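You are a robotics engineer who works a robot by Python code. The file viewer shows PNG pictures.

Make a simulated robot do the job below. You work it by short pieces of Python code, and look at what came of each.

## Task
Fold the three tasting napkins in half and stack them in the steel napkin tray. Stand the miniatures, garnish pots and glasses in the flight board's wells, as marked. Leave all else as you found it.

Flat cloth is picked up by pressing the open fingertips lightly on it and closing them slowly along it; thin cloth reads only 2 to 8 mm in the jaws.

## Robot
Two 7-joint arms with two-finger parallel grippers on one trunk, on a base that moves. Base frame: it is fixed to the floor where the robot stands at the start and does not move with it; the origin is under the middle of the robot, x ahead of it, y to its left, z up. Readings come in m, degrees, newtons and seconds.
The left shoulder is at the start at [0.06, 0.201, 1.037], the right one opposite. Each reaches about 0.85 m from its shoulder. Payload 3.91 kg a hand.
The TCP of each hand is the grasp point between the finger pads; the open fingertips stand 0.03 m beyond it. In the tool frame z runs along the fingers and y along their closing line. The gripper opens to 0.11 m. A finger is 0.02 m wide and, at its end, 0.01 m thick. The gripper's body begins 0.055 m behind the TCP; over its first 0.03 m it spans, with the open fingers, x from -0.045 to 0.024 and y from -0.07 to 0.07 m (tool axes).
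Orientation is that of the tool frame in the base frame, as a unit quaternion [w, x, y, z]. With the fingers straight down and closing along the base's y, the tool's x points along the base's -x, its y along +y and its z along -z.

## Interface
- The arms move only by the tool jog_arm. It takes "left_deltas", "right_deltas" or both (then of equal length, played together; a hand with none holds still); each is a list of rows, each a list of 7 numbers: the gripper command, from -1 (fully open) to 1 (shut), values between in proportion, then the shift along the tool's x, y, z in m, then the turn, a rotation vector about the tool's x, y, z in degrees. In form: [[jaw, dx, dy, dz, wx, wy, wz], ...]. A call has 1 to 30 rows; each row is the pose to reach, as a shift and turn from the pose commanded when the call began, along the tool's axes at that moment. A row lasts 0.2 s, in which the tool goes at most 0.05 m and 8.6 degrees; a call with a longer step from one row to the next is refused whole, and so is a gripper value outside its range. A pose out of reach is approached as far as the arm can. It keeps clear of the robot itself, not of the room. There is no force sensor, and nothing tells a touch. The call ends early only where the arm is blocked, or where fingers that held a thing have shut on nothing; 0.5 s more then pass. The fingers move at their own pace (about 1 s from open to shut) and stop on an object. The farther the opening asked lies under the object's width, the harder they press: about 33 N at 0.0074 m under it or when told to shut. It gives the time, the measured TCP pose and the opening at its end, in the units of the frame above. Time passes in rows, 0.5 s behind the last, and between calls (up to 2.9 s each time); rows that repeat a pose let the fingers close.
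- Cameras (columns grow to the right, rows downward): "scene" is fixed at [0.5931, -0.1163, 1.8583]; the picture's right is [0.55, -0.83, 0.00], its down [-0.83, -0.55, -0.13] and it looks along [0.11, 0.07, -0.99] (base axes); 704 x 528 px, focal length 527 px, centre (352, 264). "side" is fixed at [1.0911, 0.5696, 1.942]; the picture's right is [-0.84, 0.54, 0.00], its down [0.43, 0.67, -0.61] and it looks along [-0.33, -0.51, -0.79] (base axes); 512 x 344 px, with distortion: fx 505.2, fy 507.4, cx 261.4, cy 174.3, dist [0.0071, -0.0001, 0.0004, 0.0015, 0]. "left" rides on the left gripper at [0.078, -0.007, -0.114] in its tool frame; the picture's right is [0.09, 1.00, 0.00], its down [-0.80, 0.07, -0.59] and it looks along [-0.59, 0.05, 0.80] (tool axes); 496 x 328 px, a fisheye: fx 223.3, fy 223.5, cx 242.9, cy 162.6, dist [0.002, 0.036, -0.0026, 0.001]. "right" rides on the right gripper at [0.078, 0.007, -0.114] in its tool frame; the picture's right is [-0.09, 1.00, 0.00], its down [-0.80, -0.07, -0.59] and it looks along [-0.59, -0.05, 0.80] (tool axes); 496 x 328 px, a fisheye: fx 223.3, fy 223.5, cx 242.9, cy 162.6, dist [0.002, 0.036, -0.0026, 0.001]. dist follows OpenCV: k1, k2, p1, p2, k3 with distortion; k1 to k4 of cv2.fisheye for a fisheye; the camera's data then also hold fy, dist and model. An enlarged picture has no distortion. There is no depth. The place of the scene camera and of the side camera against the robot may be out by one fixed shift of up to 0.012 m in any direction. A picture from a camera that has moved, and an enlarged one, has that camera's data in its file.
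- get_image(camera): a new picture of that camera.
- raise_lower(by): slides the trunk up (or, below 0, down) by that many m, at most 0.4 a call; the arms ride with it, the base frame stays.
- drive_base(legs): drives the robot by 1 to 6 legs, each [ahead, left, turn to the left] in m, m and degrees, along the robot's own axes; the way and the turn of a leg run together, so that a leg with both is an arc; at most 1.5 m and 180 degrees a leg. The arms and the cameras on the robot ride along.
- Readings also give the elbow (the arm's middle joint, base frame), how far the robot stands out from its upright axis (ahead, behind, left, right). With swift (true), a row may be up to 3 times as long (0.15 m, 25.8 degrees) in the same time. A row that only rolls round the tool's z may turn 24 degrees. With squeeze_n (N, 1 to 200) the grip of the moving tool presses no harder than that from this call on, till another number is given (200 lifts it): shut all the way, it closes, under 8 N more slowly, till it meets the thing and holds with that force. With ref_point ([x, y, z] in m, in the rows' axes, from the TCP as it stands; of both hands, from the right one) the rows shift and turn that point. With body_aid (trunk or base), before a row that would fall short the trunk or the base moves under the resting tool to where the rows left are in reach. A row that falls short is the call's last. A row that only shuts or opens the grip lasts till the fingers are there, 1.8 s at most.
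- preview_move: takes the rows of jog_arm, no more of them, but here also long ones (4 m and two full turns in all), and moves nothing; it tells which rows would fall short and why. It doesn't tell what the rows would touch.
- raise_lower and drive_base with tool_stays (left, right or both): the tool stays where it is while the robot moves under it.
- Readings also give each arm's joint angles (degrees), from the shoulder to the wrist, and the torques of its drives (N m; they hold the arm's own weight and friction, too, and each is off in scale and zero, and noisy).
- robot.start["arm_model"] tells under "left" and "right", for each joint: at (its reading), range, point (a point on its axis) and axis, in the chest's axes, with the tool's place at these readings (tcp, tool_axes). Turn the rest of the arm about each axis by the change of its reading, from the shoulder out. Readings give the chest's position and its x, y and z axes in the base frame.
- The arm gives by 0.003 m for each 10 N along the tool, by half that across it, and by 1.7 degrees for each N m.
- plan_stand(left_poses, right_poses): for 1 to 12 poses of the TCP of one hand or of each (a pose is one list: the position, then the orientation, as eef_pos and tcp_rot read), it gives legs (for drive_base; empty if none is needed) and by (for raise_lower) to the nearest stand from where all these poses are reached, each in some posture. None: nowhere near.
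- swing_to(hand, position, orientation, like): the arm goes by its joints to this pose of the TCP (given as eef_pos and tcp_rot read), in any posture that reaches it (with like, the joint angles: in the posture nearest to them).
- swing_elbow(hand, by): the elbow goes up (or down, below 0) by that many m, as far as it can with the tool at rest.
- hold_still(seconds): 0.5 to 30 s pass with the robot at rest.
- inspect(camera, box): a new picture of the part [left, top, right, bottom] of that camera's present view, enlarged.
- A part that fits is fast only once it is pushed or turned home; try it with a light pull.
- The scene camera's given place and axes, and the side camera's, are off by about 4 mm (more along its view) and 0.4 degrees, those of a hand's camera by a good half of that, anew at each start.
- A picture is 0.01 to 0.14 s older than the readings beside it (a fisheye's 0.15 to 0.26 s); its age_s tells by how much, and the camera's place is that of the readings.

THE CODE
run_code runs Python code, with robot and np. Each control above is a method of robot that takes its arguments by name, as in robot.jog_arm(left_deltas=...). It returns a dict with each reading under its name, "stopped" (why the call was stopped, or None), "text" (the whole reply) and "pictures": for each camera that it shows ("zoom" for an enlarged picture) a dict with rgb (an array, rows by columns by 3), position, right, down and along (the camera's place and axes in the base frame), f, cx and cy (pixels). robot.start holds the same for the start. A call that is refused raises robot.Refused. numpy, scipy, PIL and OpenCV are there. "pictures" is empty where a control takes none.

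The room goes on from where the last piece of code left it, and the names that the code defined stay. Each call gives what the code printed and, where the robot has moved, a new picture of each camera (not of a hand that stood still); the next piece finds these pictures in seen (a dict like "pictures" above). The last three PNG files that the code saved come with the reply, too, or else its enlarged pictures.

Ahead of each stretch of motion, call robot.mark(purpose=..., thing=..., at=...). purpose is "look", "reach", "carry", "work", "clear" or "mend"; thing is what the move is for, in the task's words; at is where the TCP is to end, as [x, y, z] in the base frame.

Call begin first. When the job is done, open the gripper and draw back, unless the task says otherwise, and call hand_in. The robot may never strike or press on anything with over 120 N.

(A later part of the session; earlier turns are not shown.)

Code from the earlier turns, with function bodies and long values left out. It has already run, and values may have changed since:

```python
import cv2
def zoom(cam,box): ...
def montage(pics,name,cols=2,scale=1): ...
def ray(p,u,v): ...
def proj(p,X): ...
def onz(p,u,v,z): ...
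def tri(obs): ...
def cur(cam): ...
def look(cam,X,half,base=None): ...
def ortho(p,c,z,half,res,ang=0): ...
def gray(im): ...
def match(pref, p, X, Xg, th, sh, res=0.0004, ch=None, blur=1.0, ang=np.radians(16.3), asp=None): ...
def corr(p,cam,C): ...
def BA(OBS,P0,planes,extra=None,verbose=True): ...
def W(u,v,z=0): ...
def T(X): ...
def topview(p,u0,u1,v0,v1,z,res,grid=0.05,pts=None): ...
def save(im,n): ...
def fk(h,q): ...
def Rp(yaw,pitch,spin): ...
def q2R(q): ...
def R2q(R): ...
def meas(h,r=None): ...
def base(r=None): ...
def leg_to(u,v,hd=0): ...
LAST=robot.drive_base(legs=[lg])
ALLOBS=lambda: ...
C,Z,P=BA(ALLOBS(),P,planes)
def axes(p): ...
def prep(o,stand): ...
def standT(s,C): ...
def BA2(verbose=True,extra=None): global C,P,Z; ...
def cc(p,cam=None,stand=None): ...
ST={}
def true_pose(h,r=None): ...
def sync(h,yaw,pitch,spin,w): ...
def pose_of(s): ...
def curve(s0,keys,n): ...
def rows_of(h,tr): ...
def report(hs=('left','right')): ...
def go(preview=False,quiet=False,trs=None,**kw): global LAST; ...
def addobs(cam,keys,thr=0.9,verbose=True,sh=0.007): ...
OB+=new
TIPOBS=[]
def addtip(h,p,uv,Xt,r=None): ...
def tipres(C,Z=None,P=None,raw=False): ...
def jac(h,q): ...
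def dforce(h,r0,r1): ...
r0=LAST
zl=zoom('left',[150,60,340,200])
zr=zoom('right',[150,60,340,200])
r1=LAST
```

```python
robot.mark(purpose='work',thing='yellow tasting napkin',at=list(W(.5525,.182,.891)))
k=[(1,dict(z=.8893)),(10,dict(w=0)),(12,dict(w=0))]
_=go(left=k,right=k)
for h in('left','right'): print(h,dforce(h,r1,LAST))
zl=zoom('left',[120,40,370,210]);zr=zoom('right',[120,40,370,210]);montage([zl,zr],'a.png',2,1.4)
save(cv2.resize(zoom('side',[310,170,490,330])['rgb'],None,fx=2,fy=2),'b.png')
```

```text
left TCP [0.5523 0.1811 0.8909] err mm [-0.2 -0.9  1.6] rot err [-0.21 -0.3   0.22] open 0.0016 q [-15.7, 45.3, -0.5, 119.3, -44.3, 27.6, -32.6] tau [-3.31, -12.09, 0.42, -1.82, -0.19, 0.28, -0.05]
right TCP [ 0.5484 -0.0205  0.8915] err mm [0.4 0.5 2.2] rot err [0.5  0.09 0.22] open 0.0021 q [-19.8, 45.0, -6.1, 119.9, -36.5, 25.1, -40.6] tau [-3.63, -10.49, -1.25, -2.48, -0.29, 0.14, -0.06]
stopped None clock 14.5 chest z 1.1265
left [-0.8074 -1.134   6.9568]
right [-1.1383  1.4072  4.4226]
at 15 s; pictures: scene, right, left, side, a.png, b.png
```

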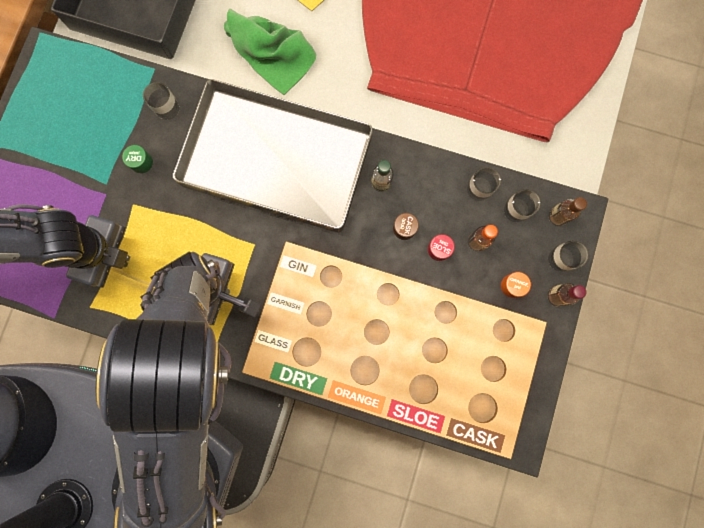

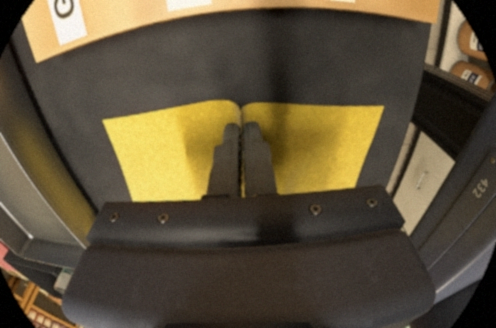

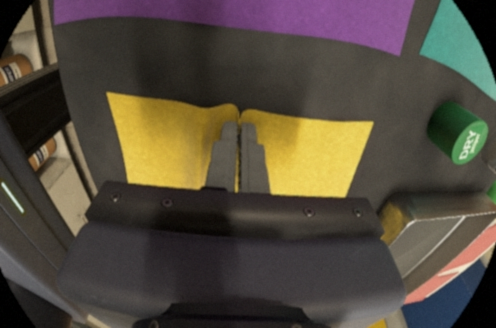

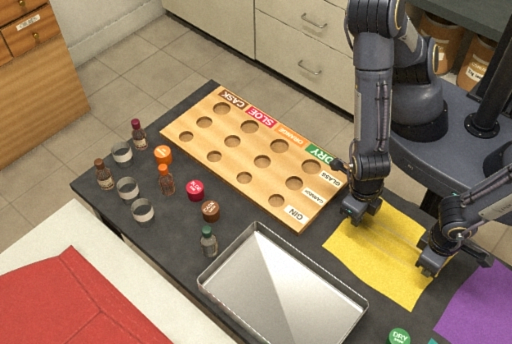

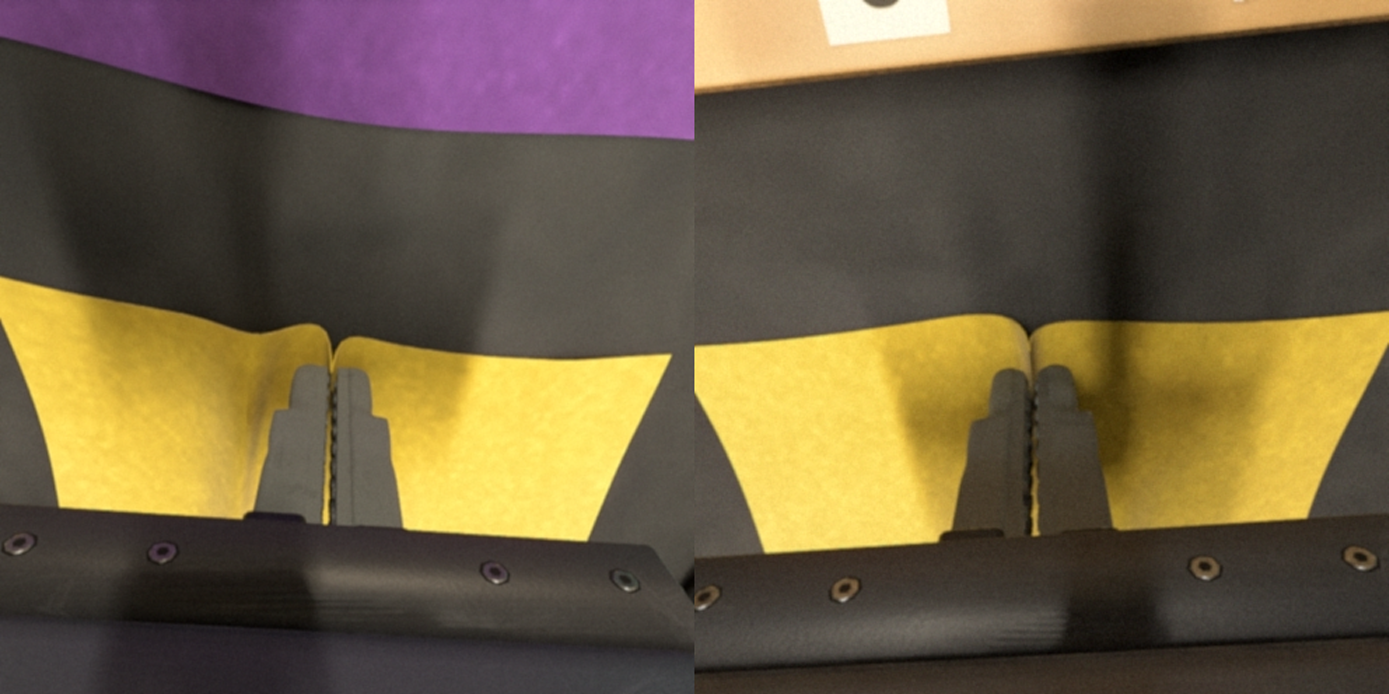

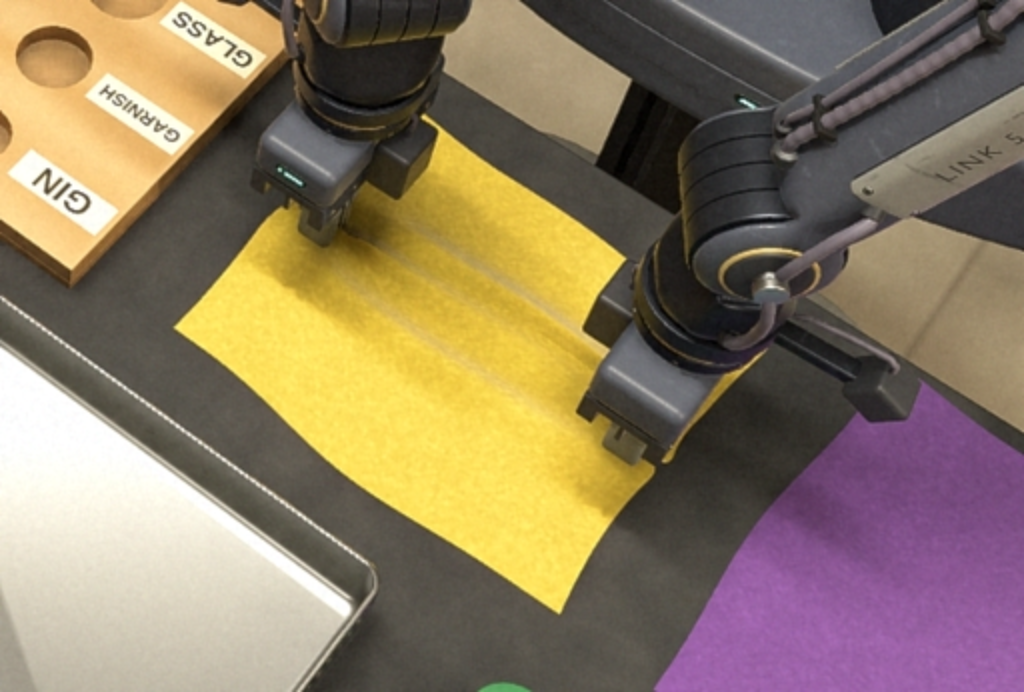

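```python
robot.mark(purpose='work',thing='yellow tasting napkin',at=list(W(.58,.17,1.07)))
_=go(left=[(7,dict(u=.5525,v=.182)),(12,dict(u=.58,v=.17,z=1.07))],right=[(7,dict(u=.548,v=-.021)),(12,dict(u=.58,v=-.033,z=1.07))])
zl=zoom('left',[120,40,370,210]);zr=zoom('right',[120,40,370,210]);montage([zl,zr],'a.png',2,1.4)
save(cv2.resize(zoom('side',[310,150,490,310])['rgb'],None,fx=2,fy=2),'b.png')
```

```text
left TCP [0.5788 0.17   1.0702] err mm [-1.2 -0.   0.2] rot err [-0.18 -0.14  0.22] open 0.0016 q [-14.8, 24.7, 12.7, 107.2, -26.7, 60.6, -47.2] tau [-2.96, -11.49, 1.28, -4.56, -0.47, 0.17, 0.0]
right TCP [ 0.5809 -0.0327  1.0705] err mm [0.9 0.3 0.5] rot err [0.34 0.12 0.06] open 0.002 q [-17.6, 22.4, 4.3, 107.9, -23.2, 59.6, -55.0] tau [-3.83, -9.06, -0.05, -5.73, -0.53, 0.26, -0.04]
stopped None clock 17.4 chest z 1.1264
at 19 s; pictures: scene, right, left, side, a.png, b.png
```

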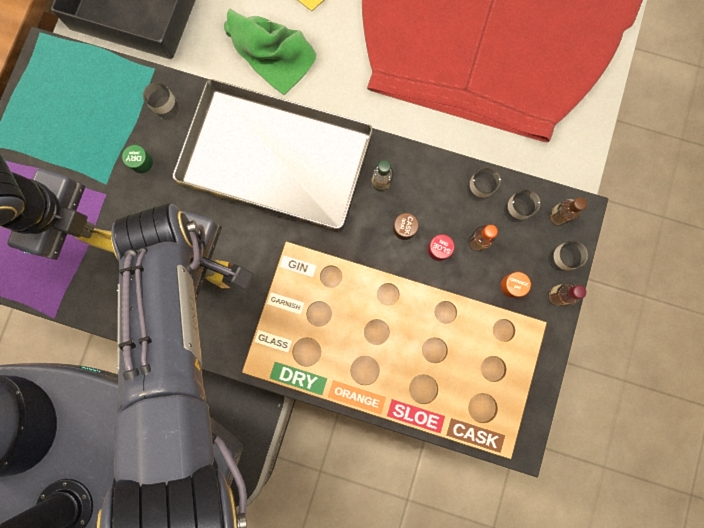

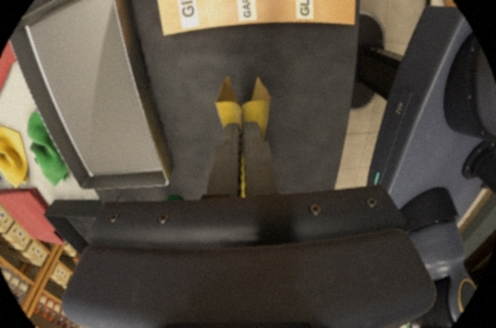

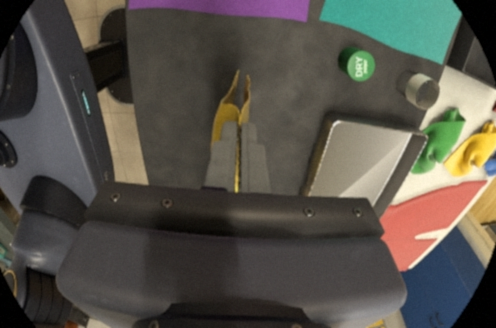

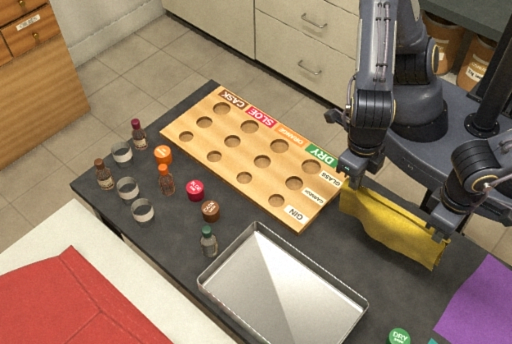

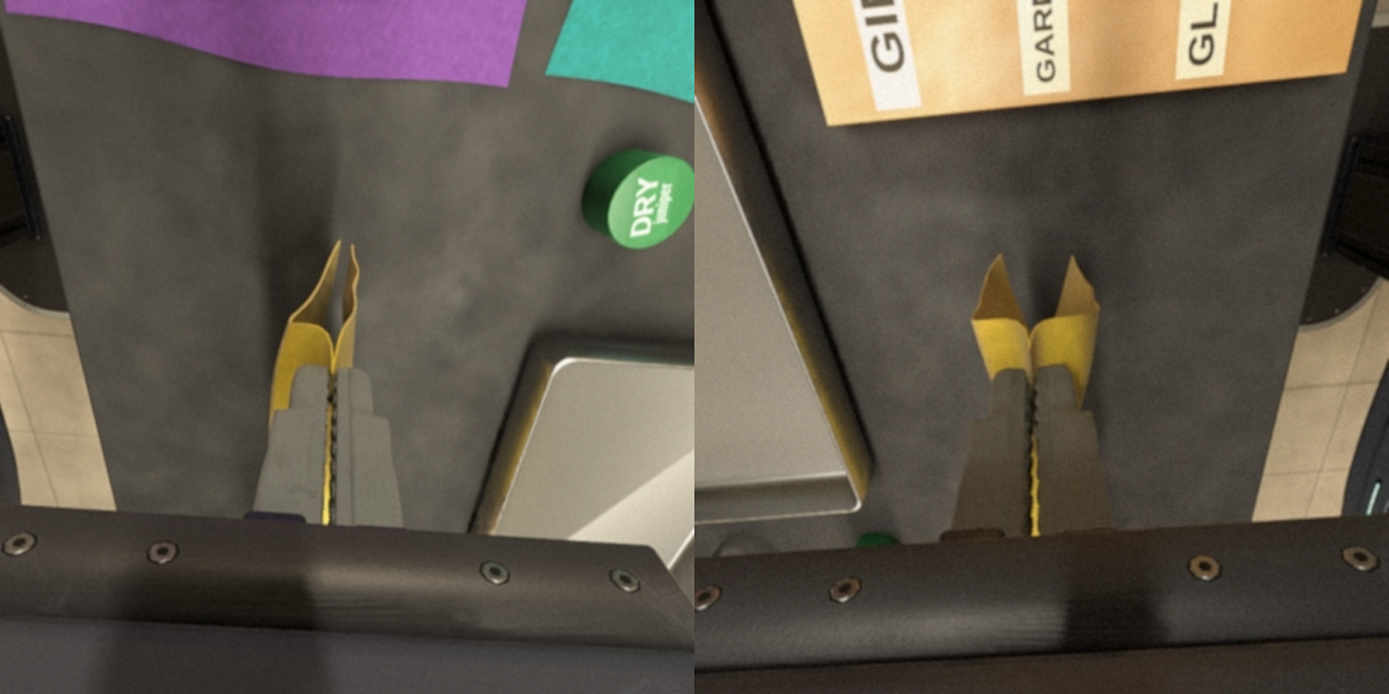

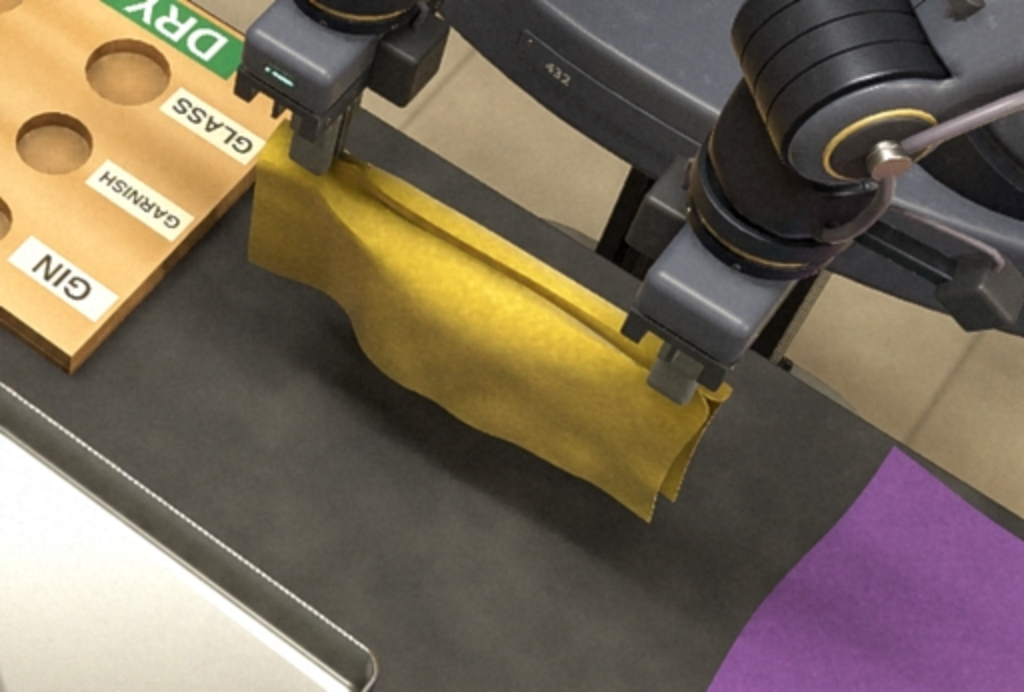

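```python
za_=zoom('side',[385,225,470,282]);zb_=zoom('side',[325,170,410,227]);zs_=zoom('scene',[50,190,167,278]);zt_=zoom('scene',[160,220,277,308])
montage([za_,zb_],'a.png',2,1.35);montage([zs_,zt_],'b.png',2)
zl=zoom('left',[195,55,285,145]);zr=zoom('right',[198,55,288,145]);montage([zl,zr],'c.png',2,1.4)
new=addobs('left',['pFR','tNR','pNR'])+addobs('right',['GIN','GARN','GLASS'])
OB+=new
```

```text
left pFR [-0.8 -0.5  0. ] 1.0 0.33
left tNR [-0.6 -0.6  0. ] 0.99 0.34
left pNR [-0.6  0.2  0. ] 0.46 0.36
at 19 s; pictures: a.png, b.png, c.png
```

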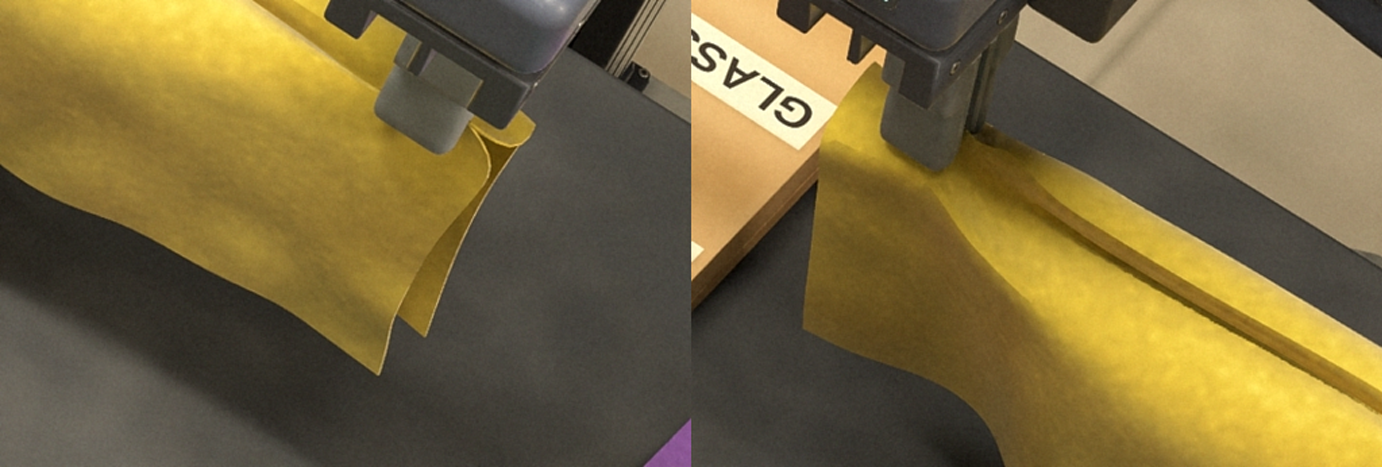

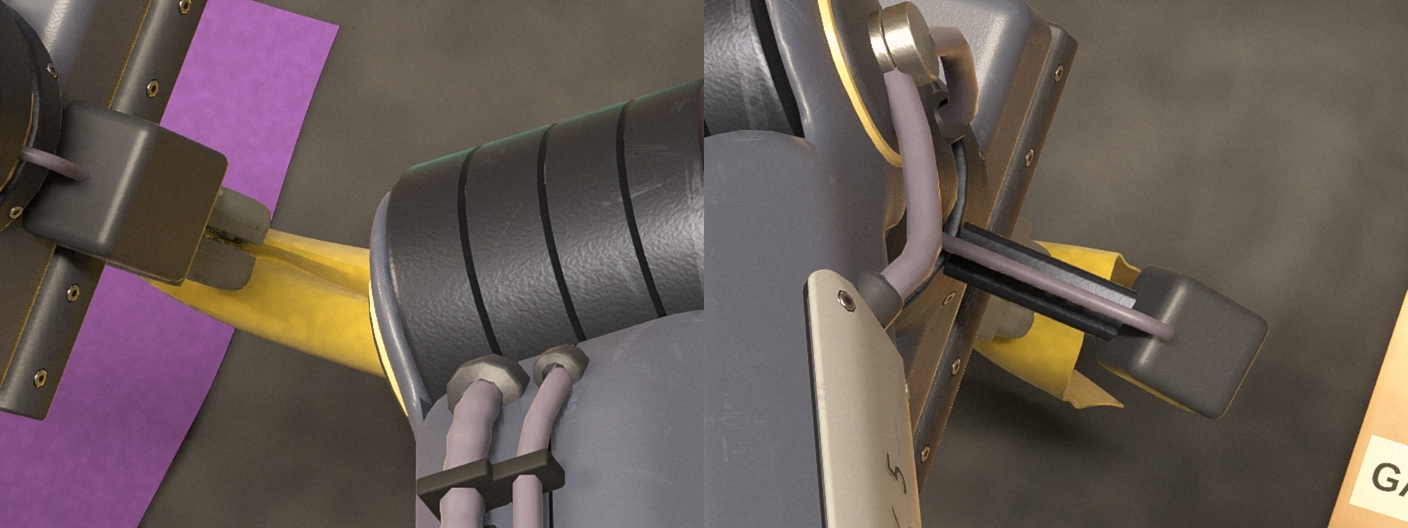

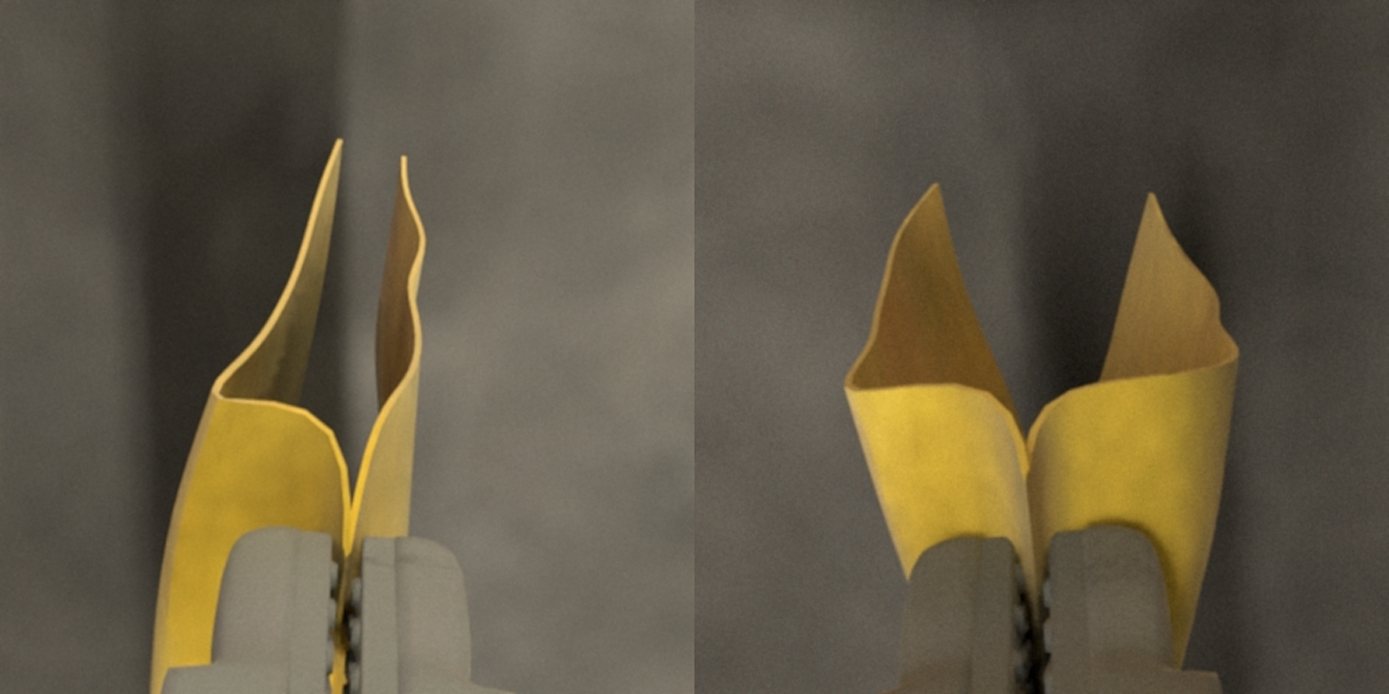

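```python
za_['cam']='side';zb_['cam']='side';zl['cam']='left';zr['cam']='right'
print('L far',T(tri([(cc(za_),378/1.35,374/1.35),(cc(zl),404/1.4,157/1.4)])[0]))
print('L near',T(tri([(cc(za_),427/1.35,336/1.35),(cc(zl),339/1.4,140/1.4)])[0]))
print('R far',T(tri([(cc(zb_),(804-691)/1.35,329/1.35),(cc(zr),(936-694.4)/1.4,184/1.4)])[0]))
s=BA2(extra=tipres,verbose=False)
T1=cc(zoom('scene',[160,60,390,240]),'scene')
save(topview(T1,0.70,0.96,-0.23,0.16,0.864,0.0004,grid=0.025),'a.png')
print('rim',[T(onz(T1,a/2,b/2,0.904)) for a,b in[(600,848),(800,243),(215,400),(1190,680)]])
def tipkey(u,z,pitch): # TCP for a fingertip place
    return dict(u=u-0.03*np.sin(np.radians(pitch)),z=z+0.03*np.cos(np.radians(pitch)),pitch=pitch)
VT=-0.031
def both(keys,vc,half=0.1015):
    return dict(left=[(t,{**d,**({'v':d['v']+half} if 'v' in d else {})}) for t,d in keys],right=[(t,{**d,**({'v':d['v']-half} if 'v' in d else {})}) for t,d in keys])
keys=[(9,dict(z=1.07)),(14,dict(u=tipkey(.9,1,20)['u'],pitch=20,v=VT)),(17,tipkey(.9,.975,20))]
tr=go(preview=True,**both(keys,VT))
```

```text
L far [0.586  0.1929 0.9342]
L near [0.5757 0.1977 0.9474]
R far [ 0.5943 -0.0502  0.9398]
rim [array([ 0.7242, -0.0335,  0.904 ]), array([ 0.9335, -0.0301,  0.904 ]), array([0.8266, 0.1322, 0.904 ]), array([ 0.8321, -0.1941,  0.904 ])]
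left rows 17 max step 0.0346 2.13
right rows 17 max step 0.0346 2.13
every row is in reach
at 19 s; pictures: scene, side, a.png
```

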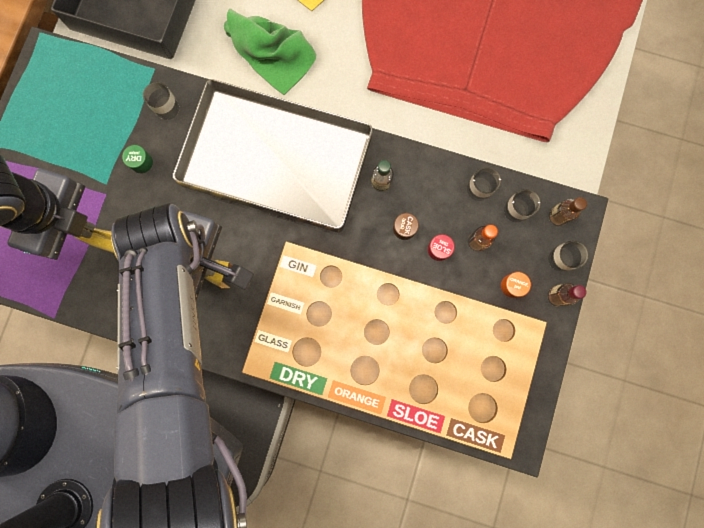

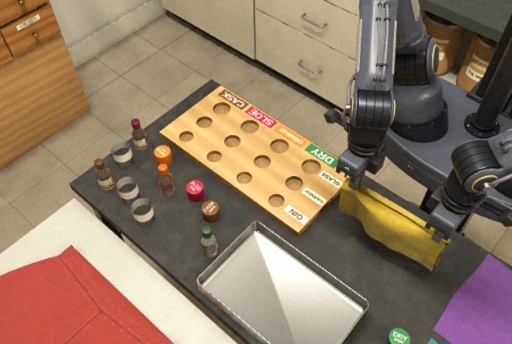

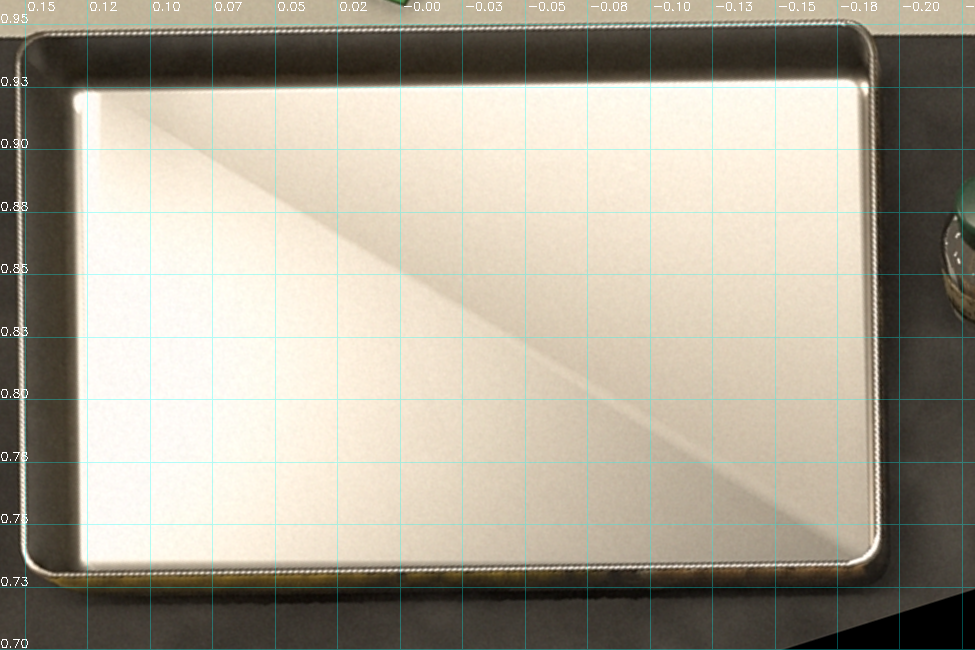

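```python
PT=40
e=tipkey(.9,.99,PT)
keys=[(10,dict(z=1.065)),(15,dict(u=e['u'],pitch=PT,v=VT)),(18,dict(z=e['z']))]
tr=go(preview=True,**both(keys,VT))
robot.mark(purpose='carry',thing='yellow tasting napkin',at=list(W(e['u'],VT+.1015,e['z'])))
_=go(**both(keys,VT))
zl=zoom('left',[150,30,350,200]);zr=zoom('right',[140,30,340,200]);montage([zl,zr],'a.png',2,1.4)
save(cv2.resize(zoom('side',[180,190,400,344])['rgb'],None,fx=2,fy=2),'b.png')
```

```text
left rows 18 max step 0.0316 3.99
right rows 18 max step 0.0316 3.99
every row is in reach
left TCP [0.88   0.0705 1.0142] err mm [-0.8 -0.   1.2] rot err [-0.11 -0.17  0.11] open 0.0016 q [-24.8, 62.6, -3.8, 64.0, -55.9, 33.2, -30.3] tau [-4.59, -21.86, -0.49, -5.74, -0.81, 0.0, -0.03]
right TCP [ 0.8808 -0.1332  1.0121] err mm [ 0.1 -0.7 -0.9] rot err [ 0.21  0.15 -0.14] open 0.0021 q [-4.4, 48.7, -6.7, 76.2, -38.7, 18.2, -62.5] tau [-5.09, -17.62, -0.82, -6.83, -0.4, -0.44, -0.13]
stopped None clock 23.0 chest z 1.1267
at 23 s; pictures: scene, right, left, side, a.png, b.png
```

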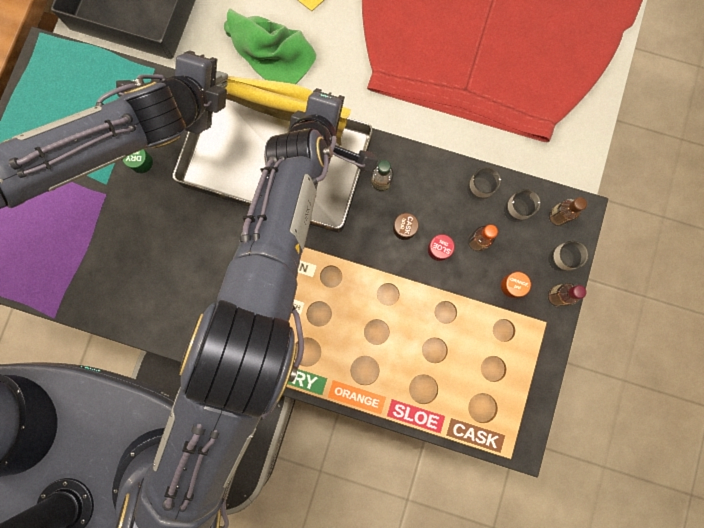

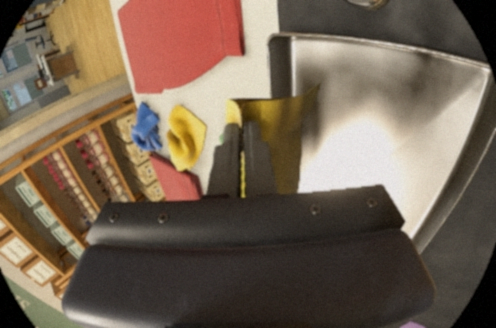

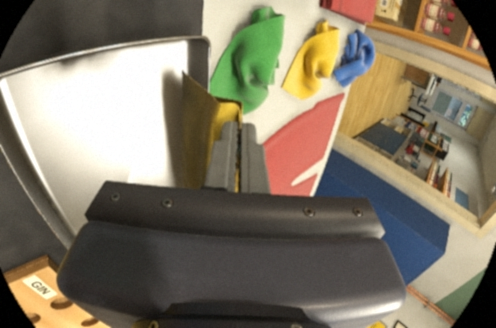

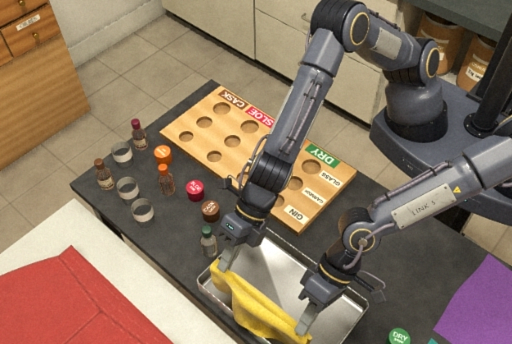

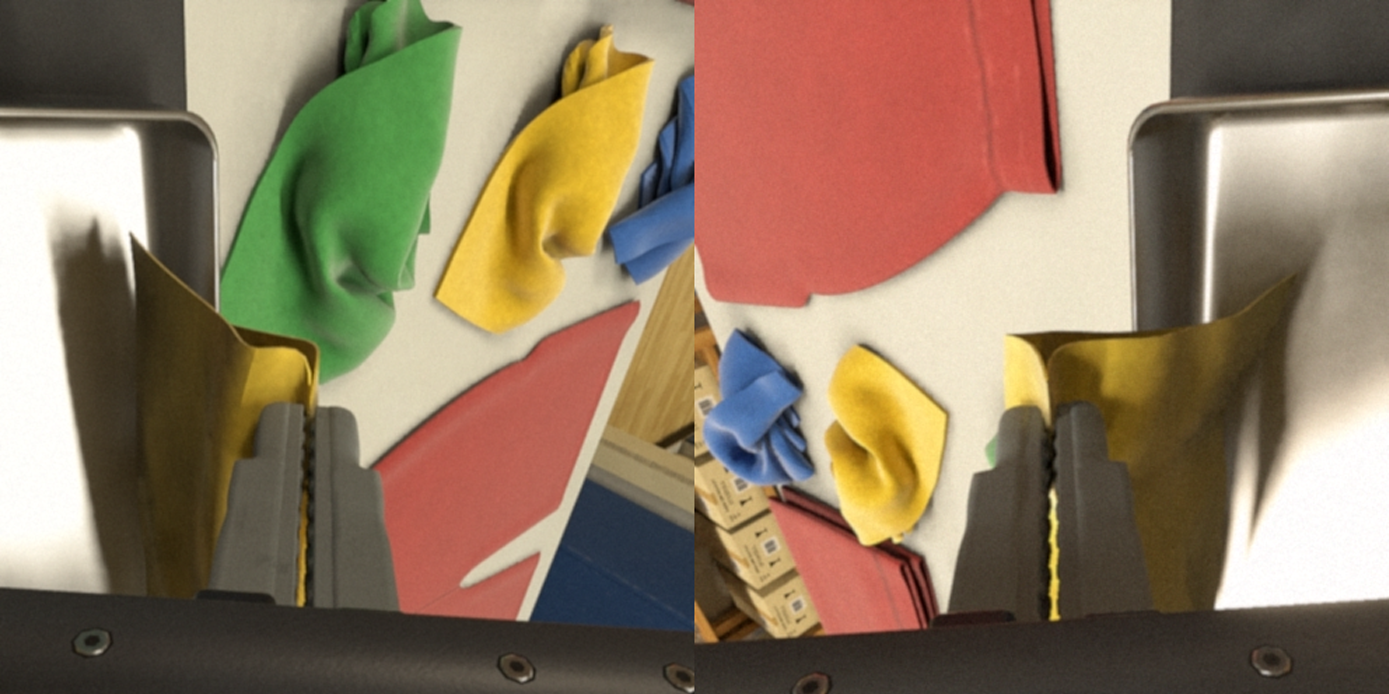

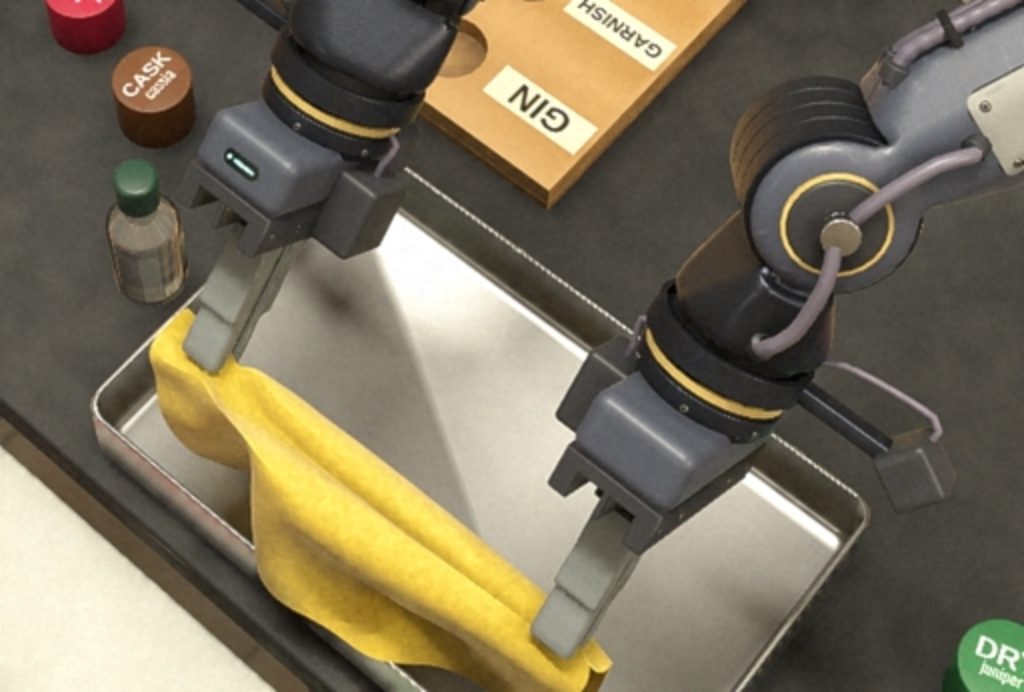

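```python
keys=[(3,tipkey(.888,.976,PT)),(6,tipkey(.862,.948,PT)),(9,tipkey(.832,.917,PT)),(13,tipkey(.805,.886,PT))]
e=keys[-1][1]
robot.mark(purpose='work',thing='yellow tasting napkin',at=list(W(e['u'],VT+.1015,e['z'])))
_=go(**both(keys,VT))
zl=zoom('left',[150,30,400,200]);zr=zoom('right',[90,30,340,200]);montage([zl,zr],'a.png',2,1.4)
save(cv2.resize(zoom('side',[180,190,400,344])['rgb'],None,fx=2,fy=2),'b.png')
```

```text
left TCP [0.7863 0.071  0.9104] err mm [0.5 0.5 1.4] rot err [-0.02 -0.1   0.14] open 0.0016 q [-46.5, 70.8, -34.6, 87.8, -71.2, 6.3, 13.5] tau [-4.09, -19.2, -3.46, -3.8, -0.02, 0.76, -0.1]
right TCP [ 0.7851 -0.1326  0.9086] err mm [-0.6 -0.1 -0.4] rot err [ 0.23  0.3  -0.14] open 0.0021 q [-21.2, 56.6, -35.8, 99.8, -34.1, -13.4, -50.9] tau [-5.26, -14.45, -3.96, -4.26, 0.15, -0.48, -0.13]
stopped None clock 26.2 chest z 1.1267
at 26 s; pictures: scene, right, left, side, a.png, b.png
```

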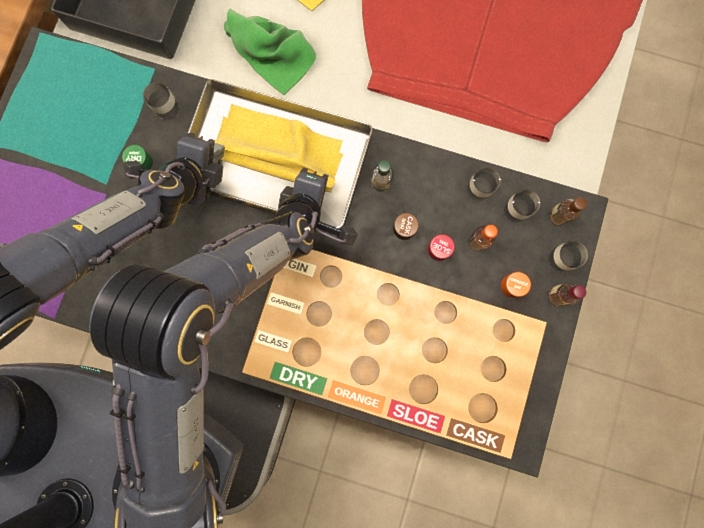

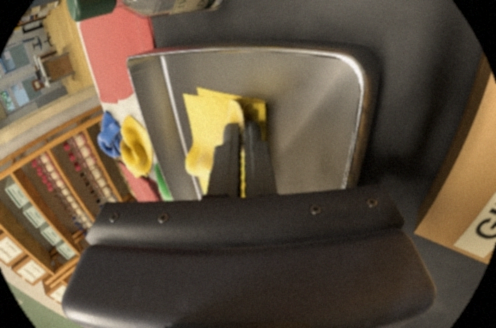

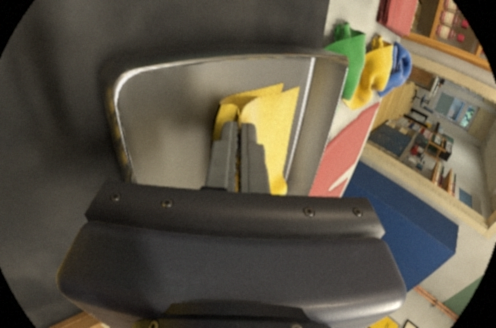

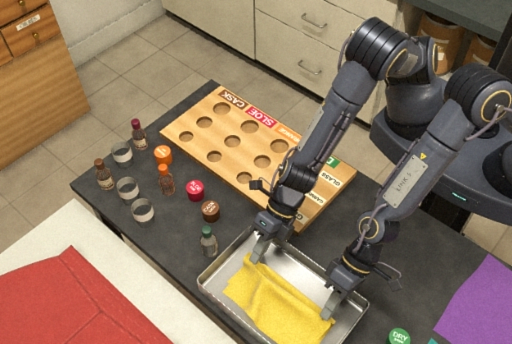

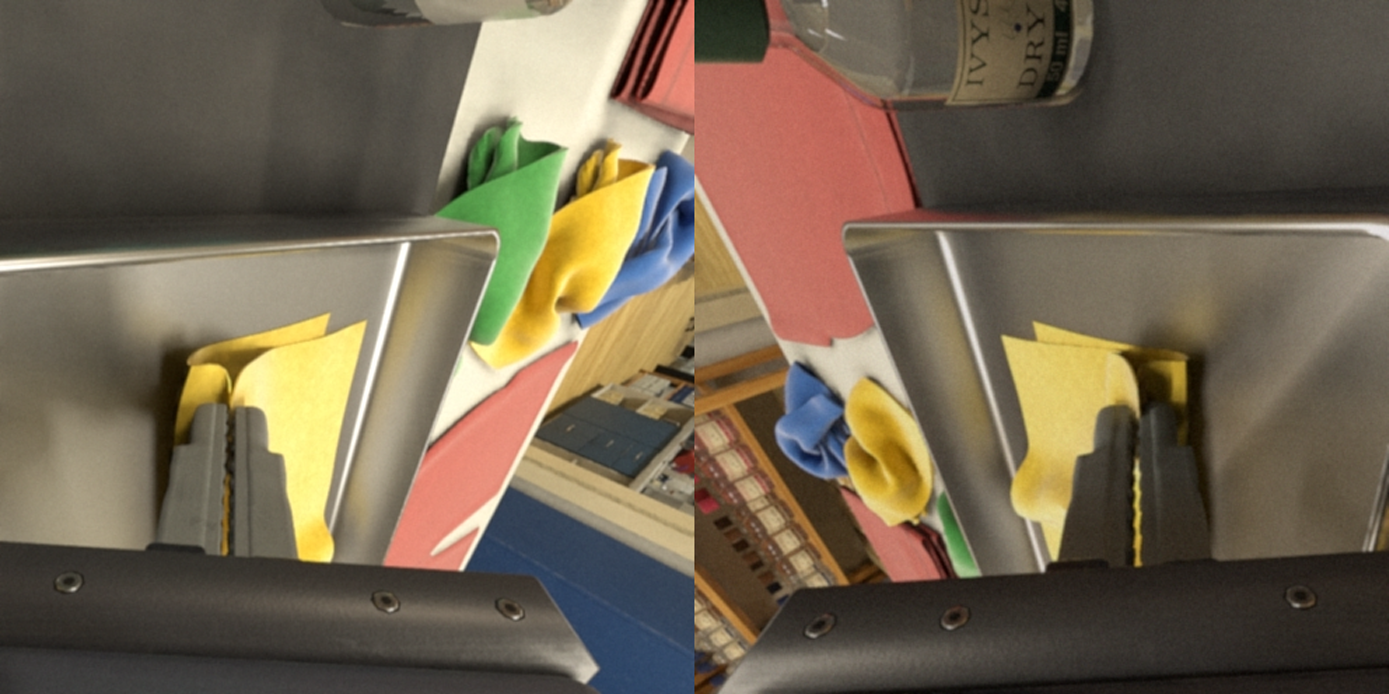

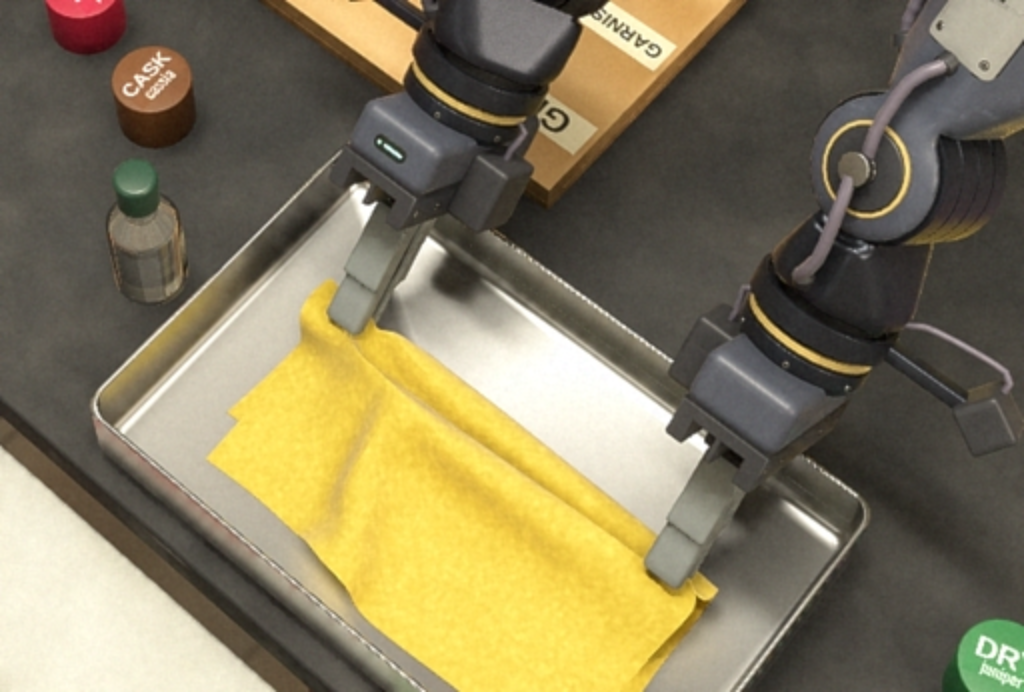

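```python
def trayview(name='a.png',z=0.866):
    p=cc(zoom('scene',[175,65,375,215]),'scene');save(topview(p,0.70,0.96,-0.23,0.16,z,0.0003,grid=0.025),name)
trayview()
save(cv2.resize(zoom('side',[215,240,345,330])['rgb'],None,fx=2.4,fy=2.4),'b.png')
```

```text
at 26 s; pictures: a.png, b.png
```

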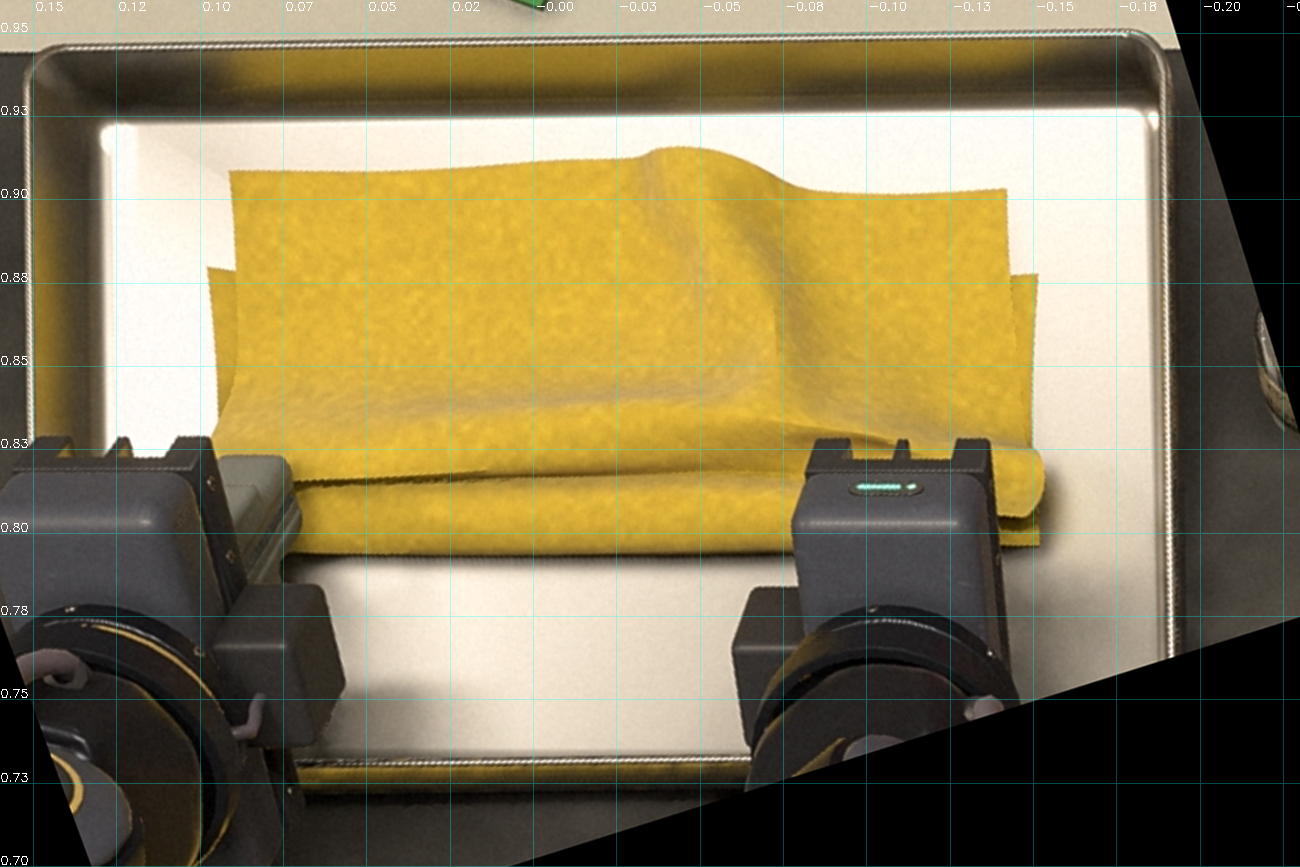

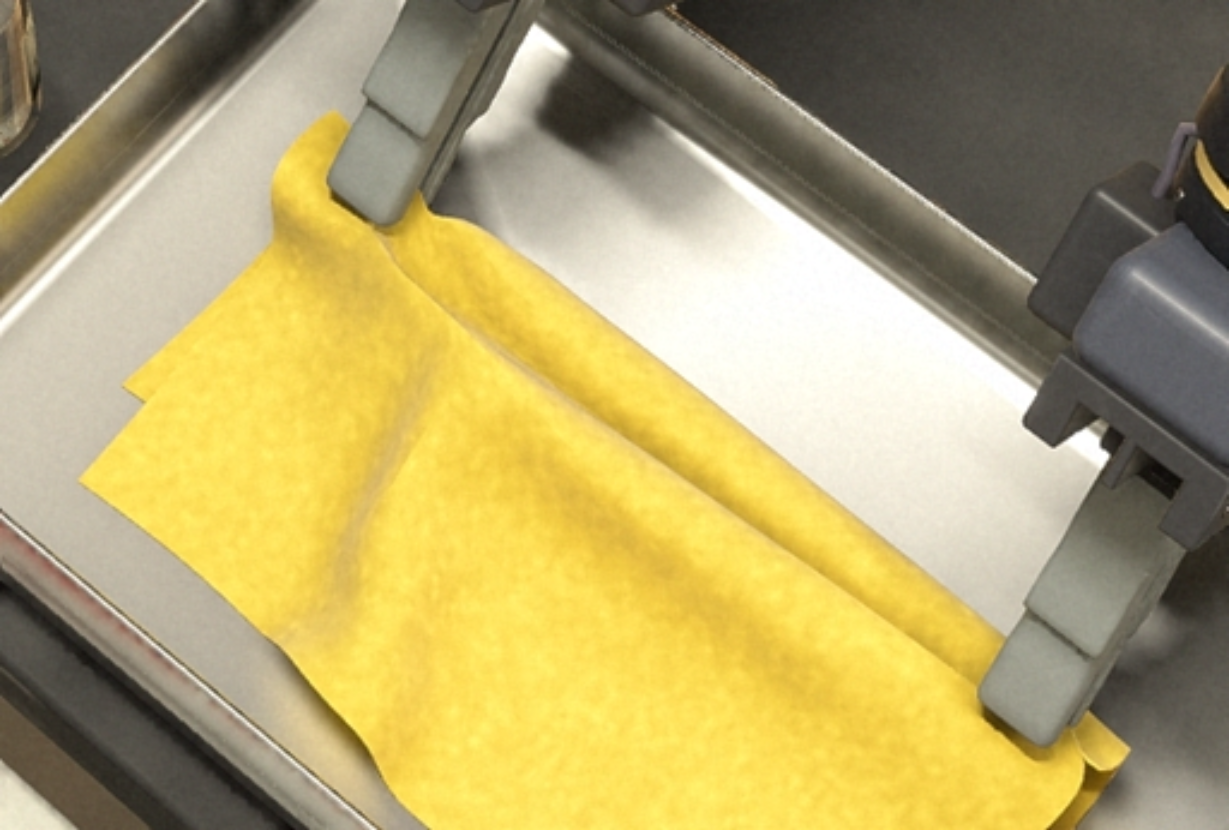

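```python
keys=[(6,tipkey(.792,.899,51))]
e=keys[-1][1]
tr=go(preview=True,**both(keys,VT))
robot.mark(purpose='work',thing='yellow tasting napkin',at=list(W(e['u'],VT+.1015,e['z'])))
_=go(**both(keys,VT))
trayview()
zl=zoom('left',[150,30,400,200]);zr=zoom('right',[90,30,340,200]);montage([zl,zr],'b.png',2,1.4)
```

```text
left rows 6 max step 0.0046 2.65
right rows 6 max step 0.0046 2.65
every row is in reach
left TCP [0.7686 0.0705 0.9192] err mm [-0.   0.   1.3] rot err [ 0.07 -0.09  0.02] open 0.0016 q [-40.8, 66.6, -20.8, 96.5, -126.7, 28.0, 61.7] tau [-3.57, -17.81, -1.79, -3.78, -0.18, 0.98, -0.04]
right TCP [ 0.7687 -0.1328  0.9175] err mm [-0.  -0.3 -0.4] rot err [0.01 0.25 0.25] open 0.0021 q [-29.3, 62.5, -46.9, 108.8, -20.0, -34.2, -56.1] tau [-4.81, -13.56, -4.82, -3.55, 0.36, -0.55, -0.09]
stopped None clock 28.2 chest z 1.1269
at 28 s; pictures: scene, right, left, side, a.png, b.png
```

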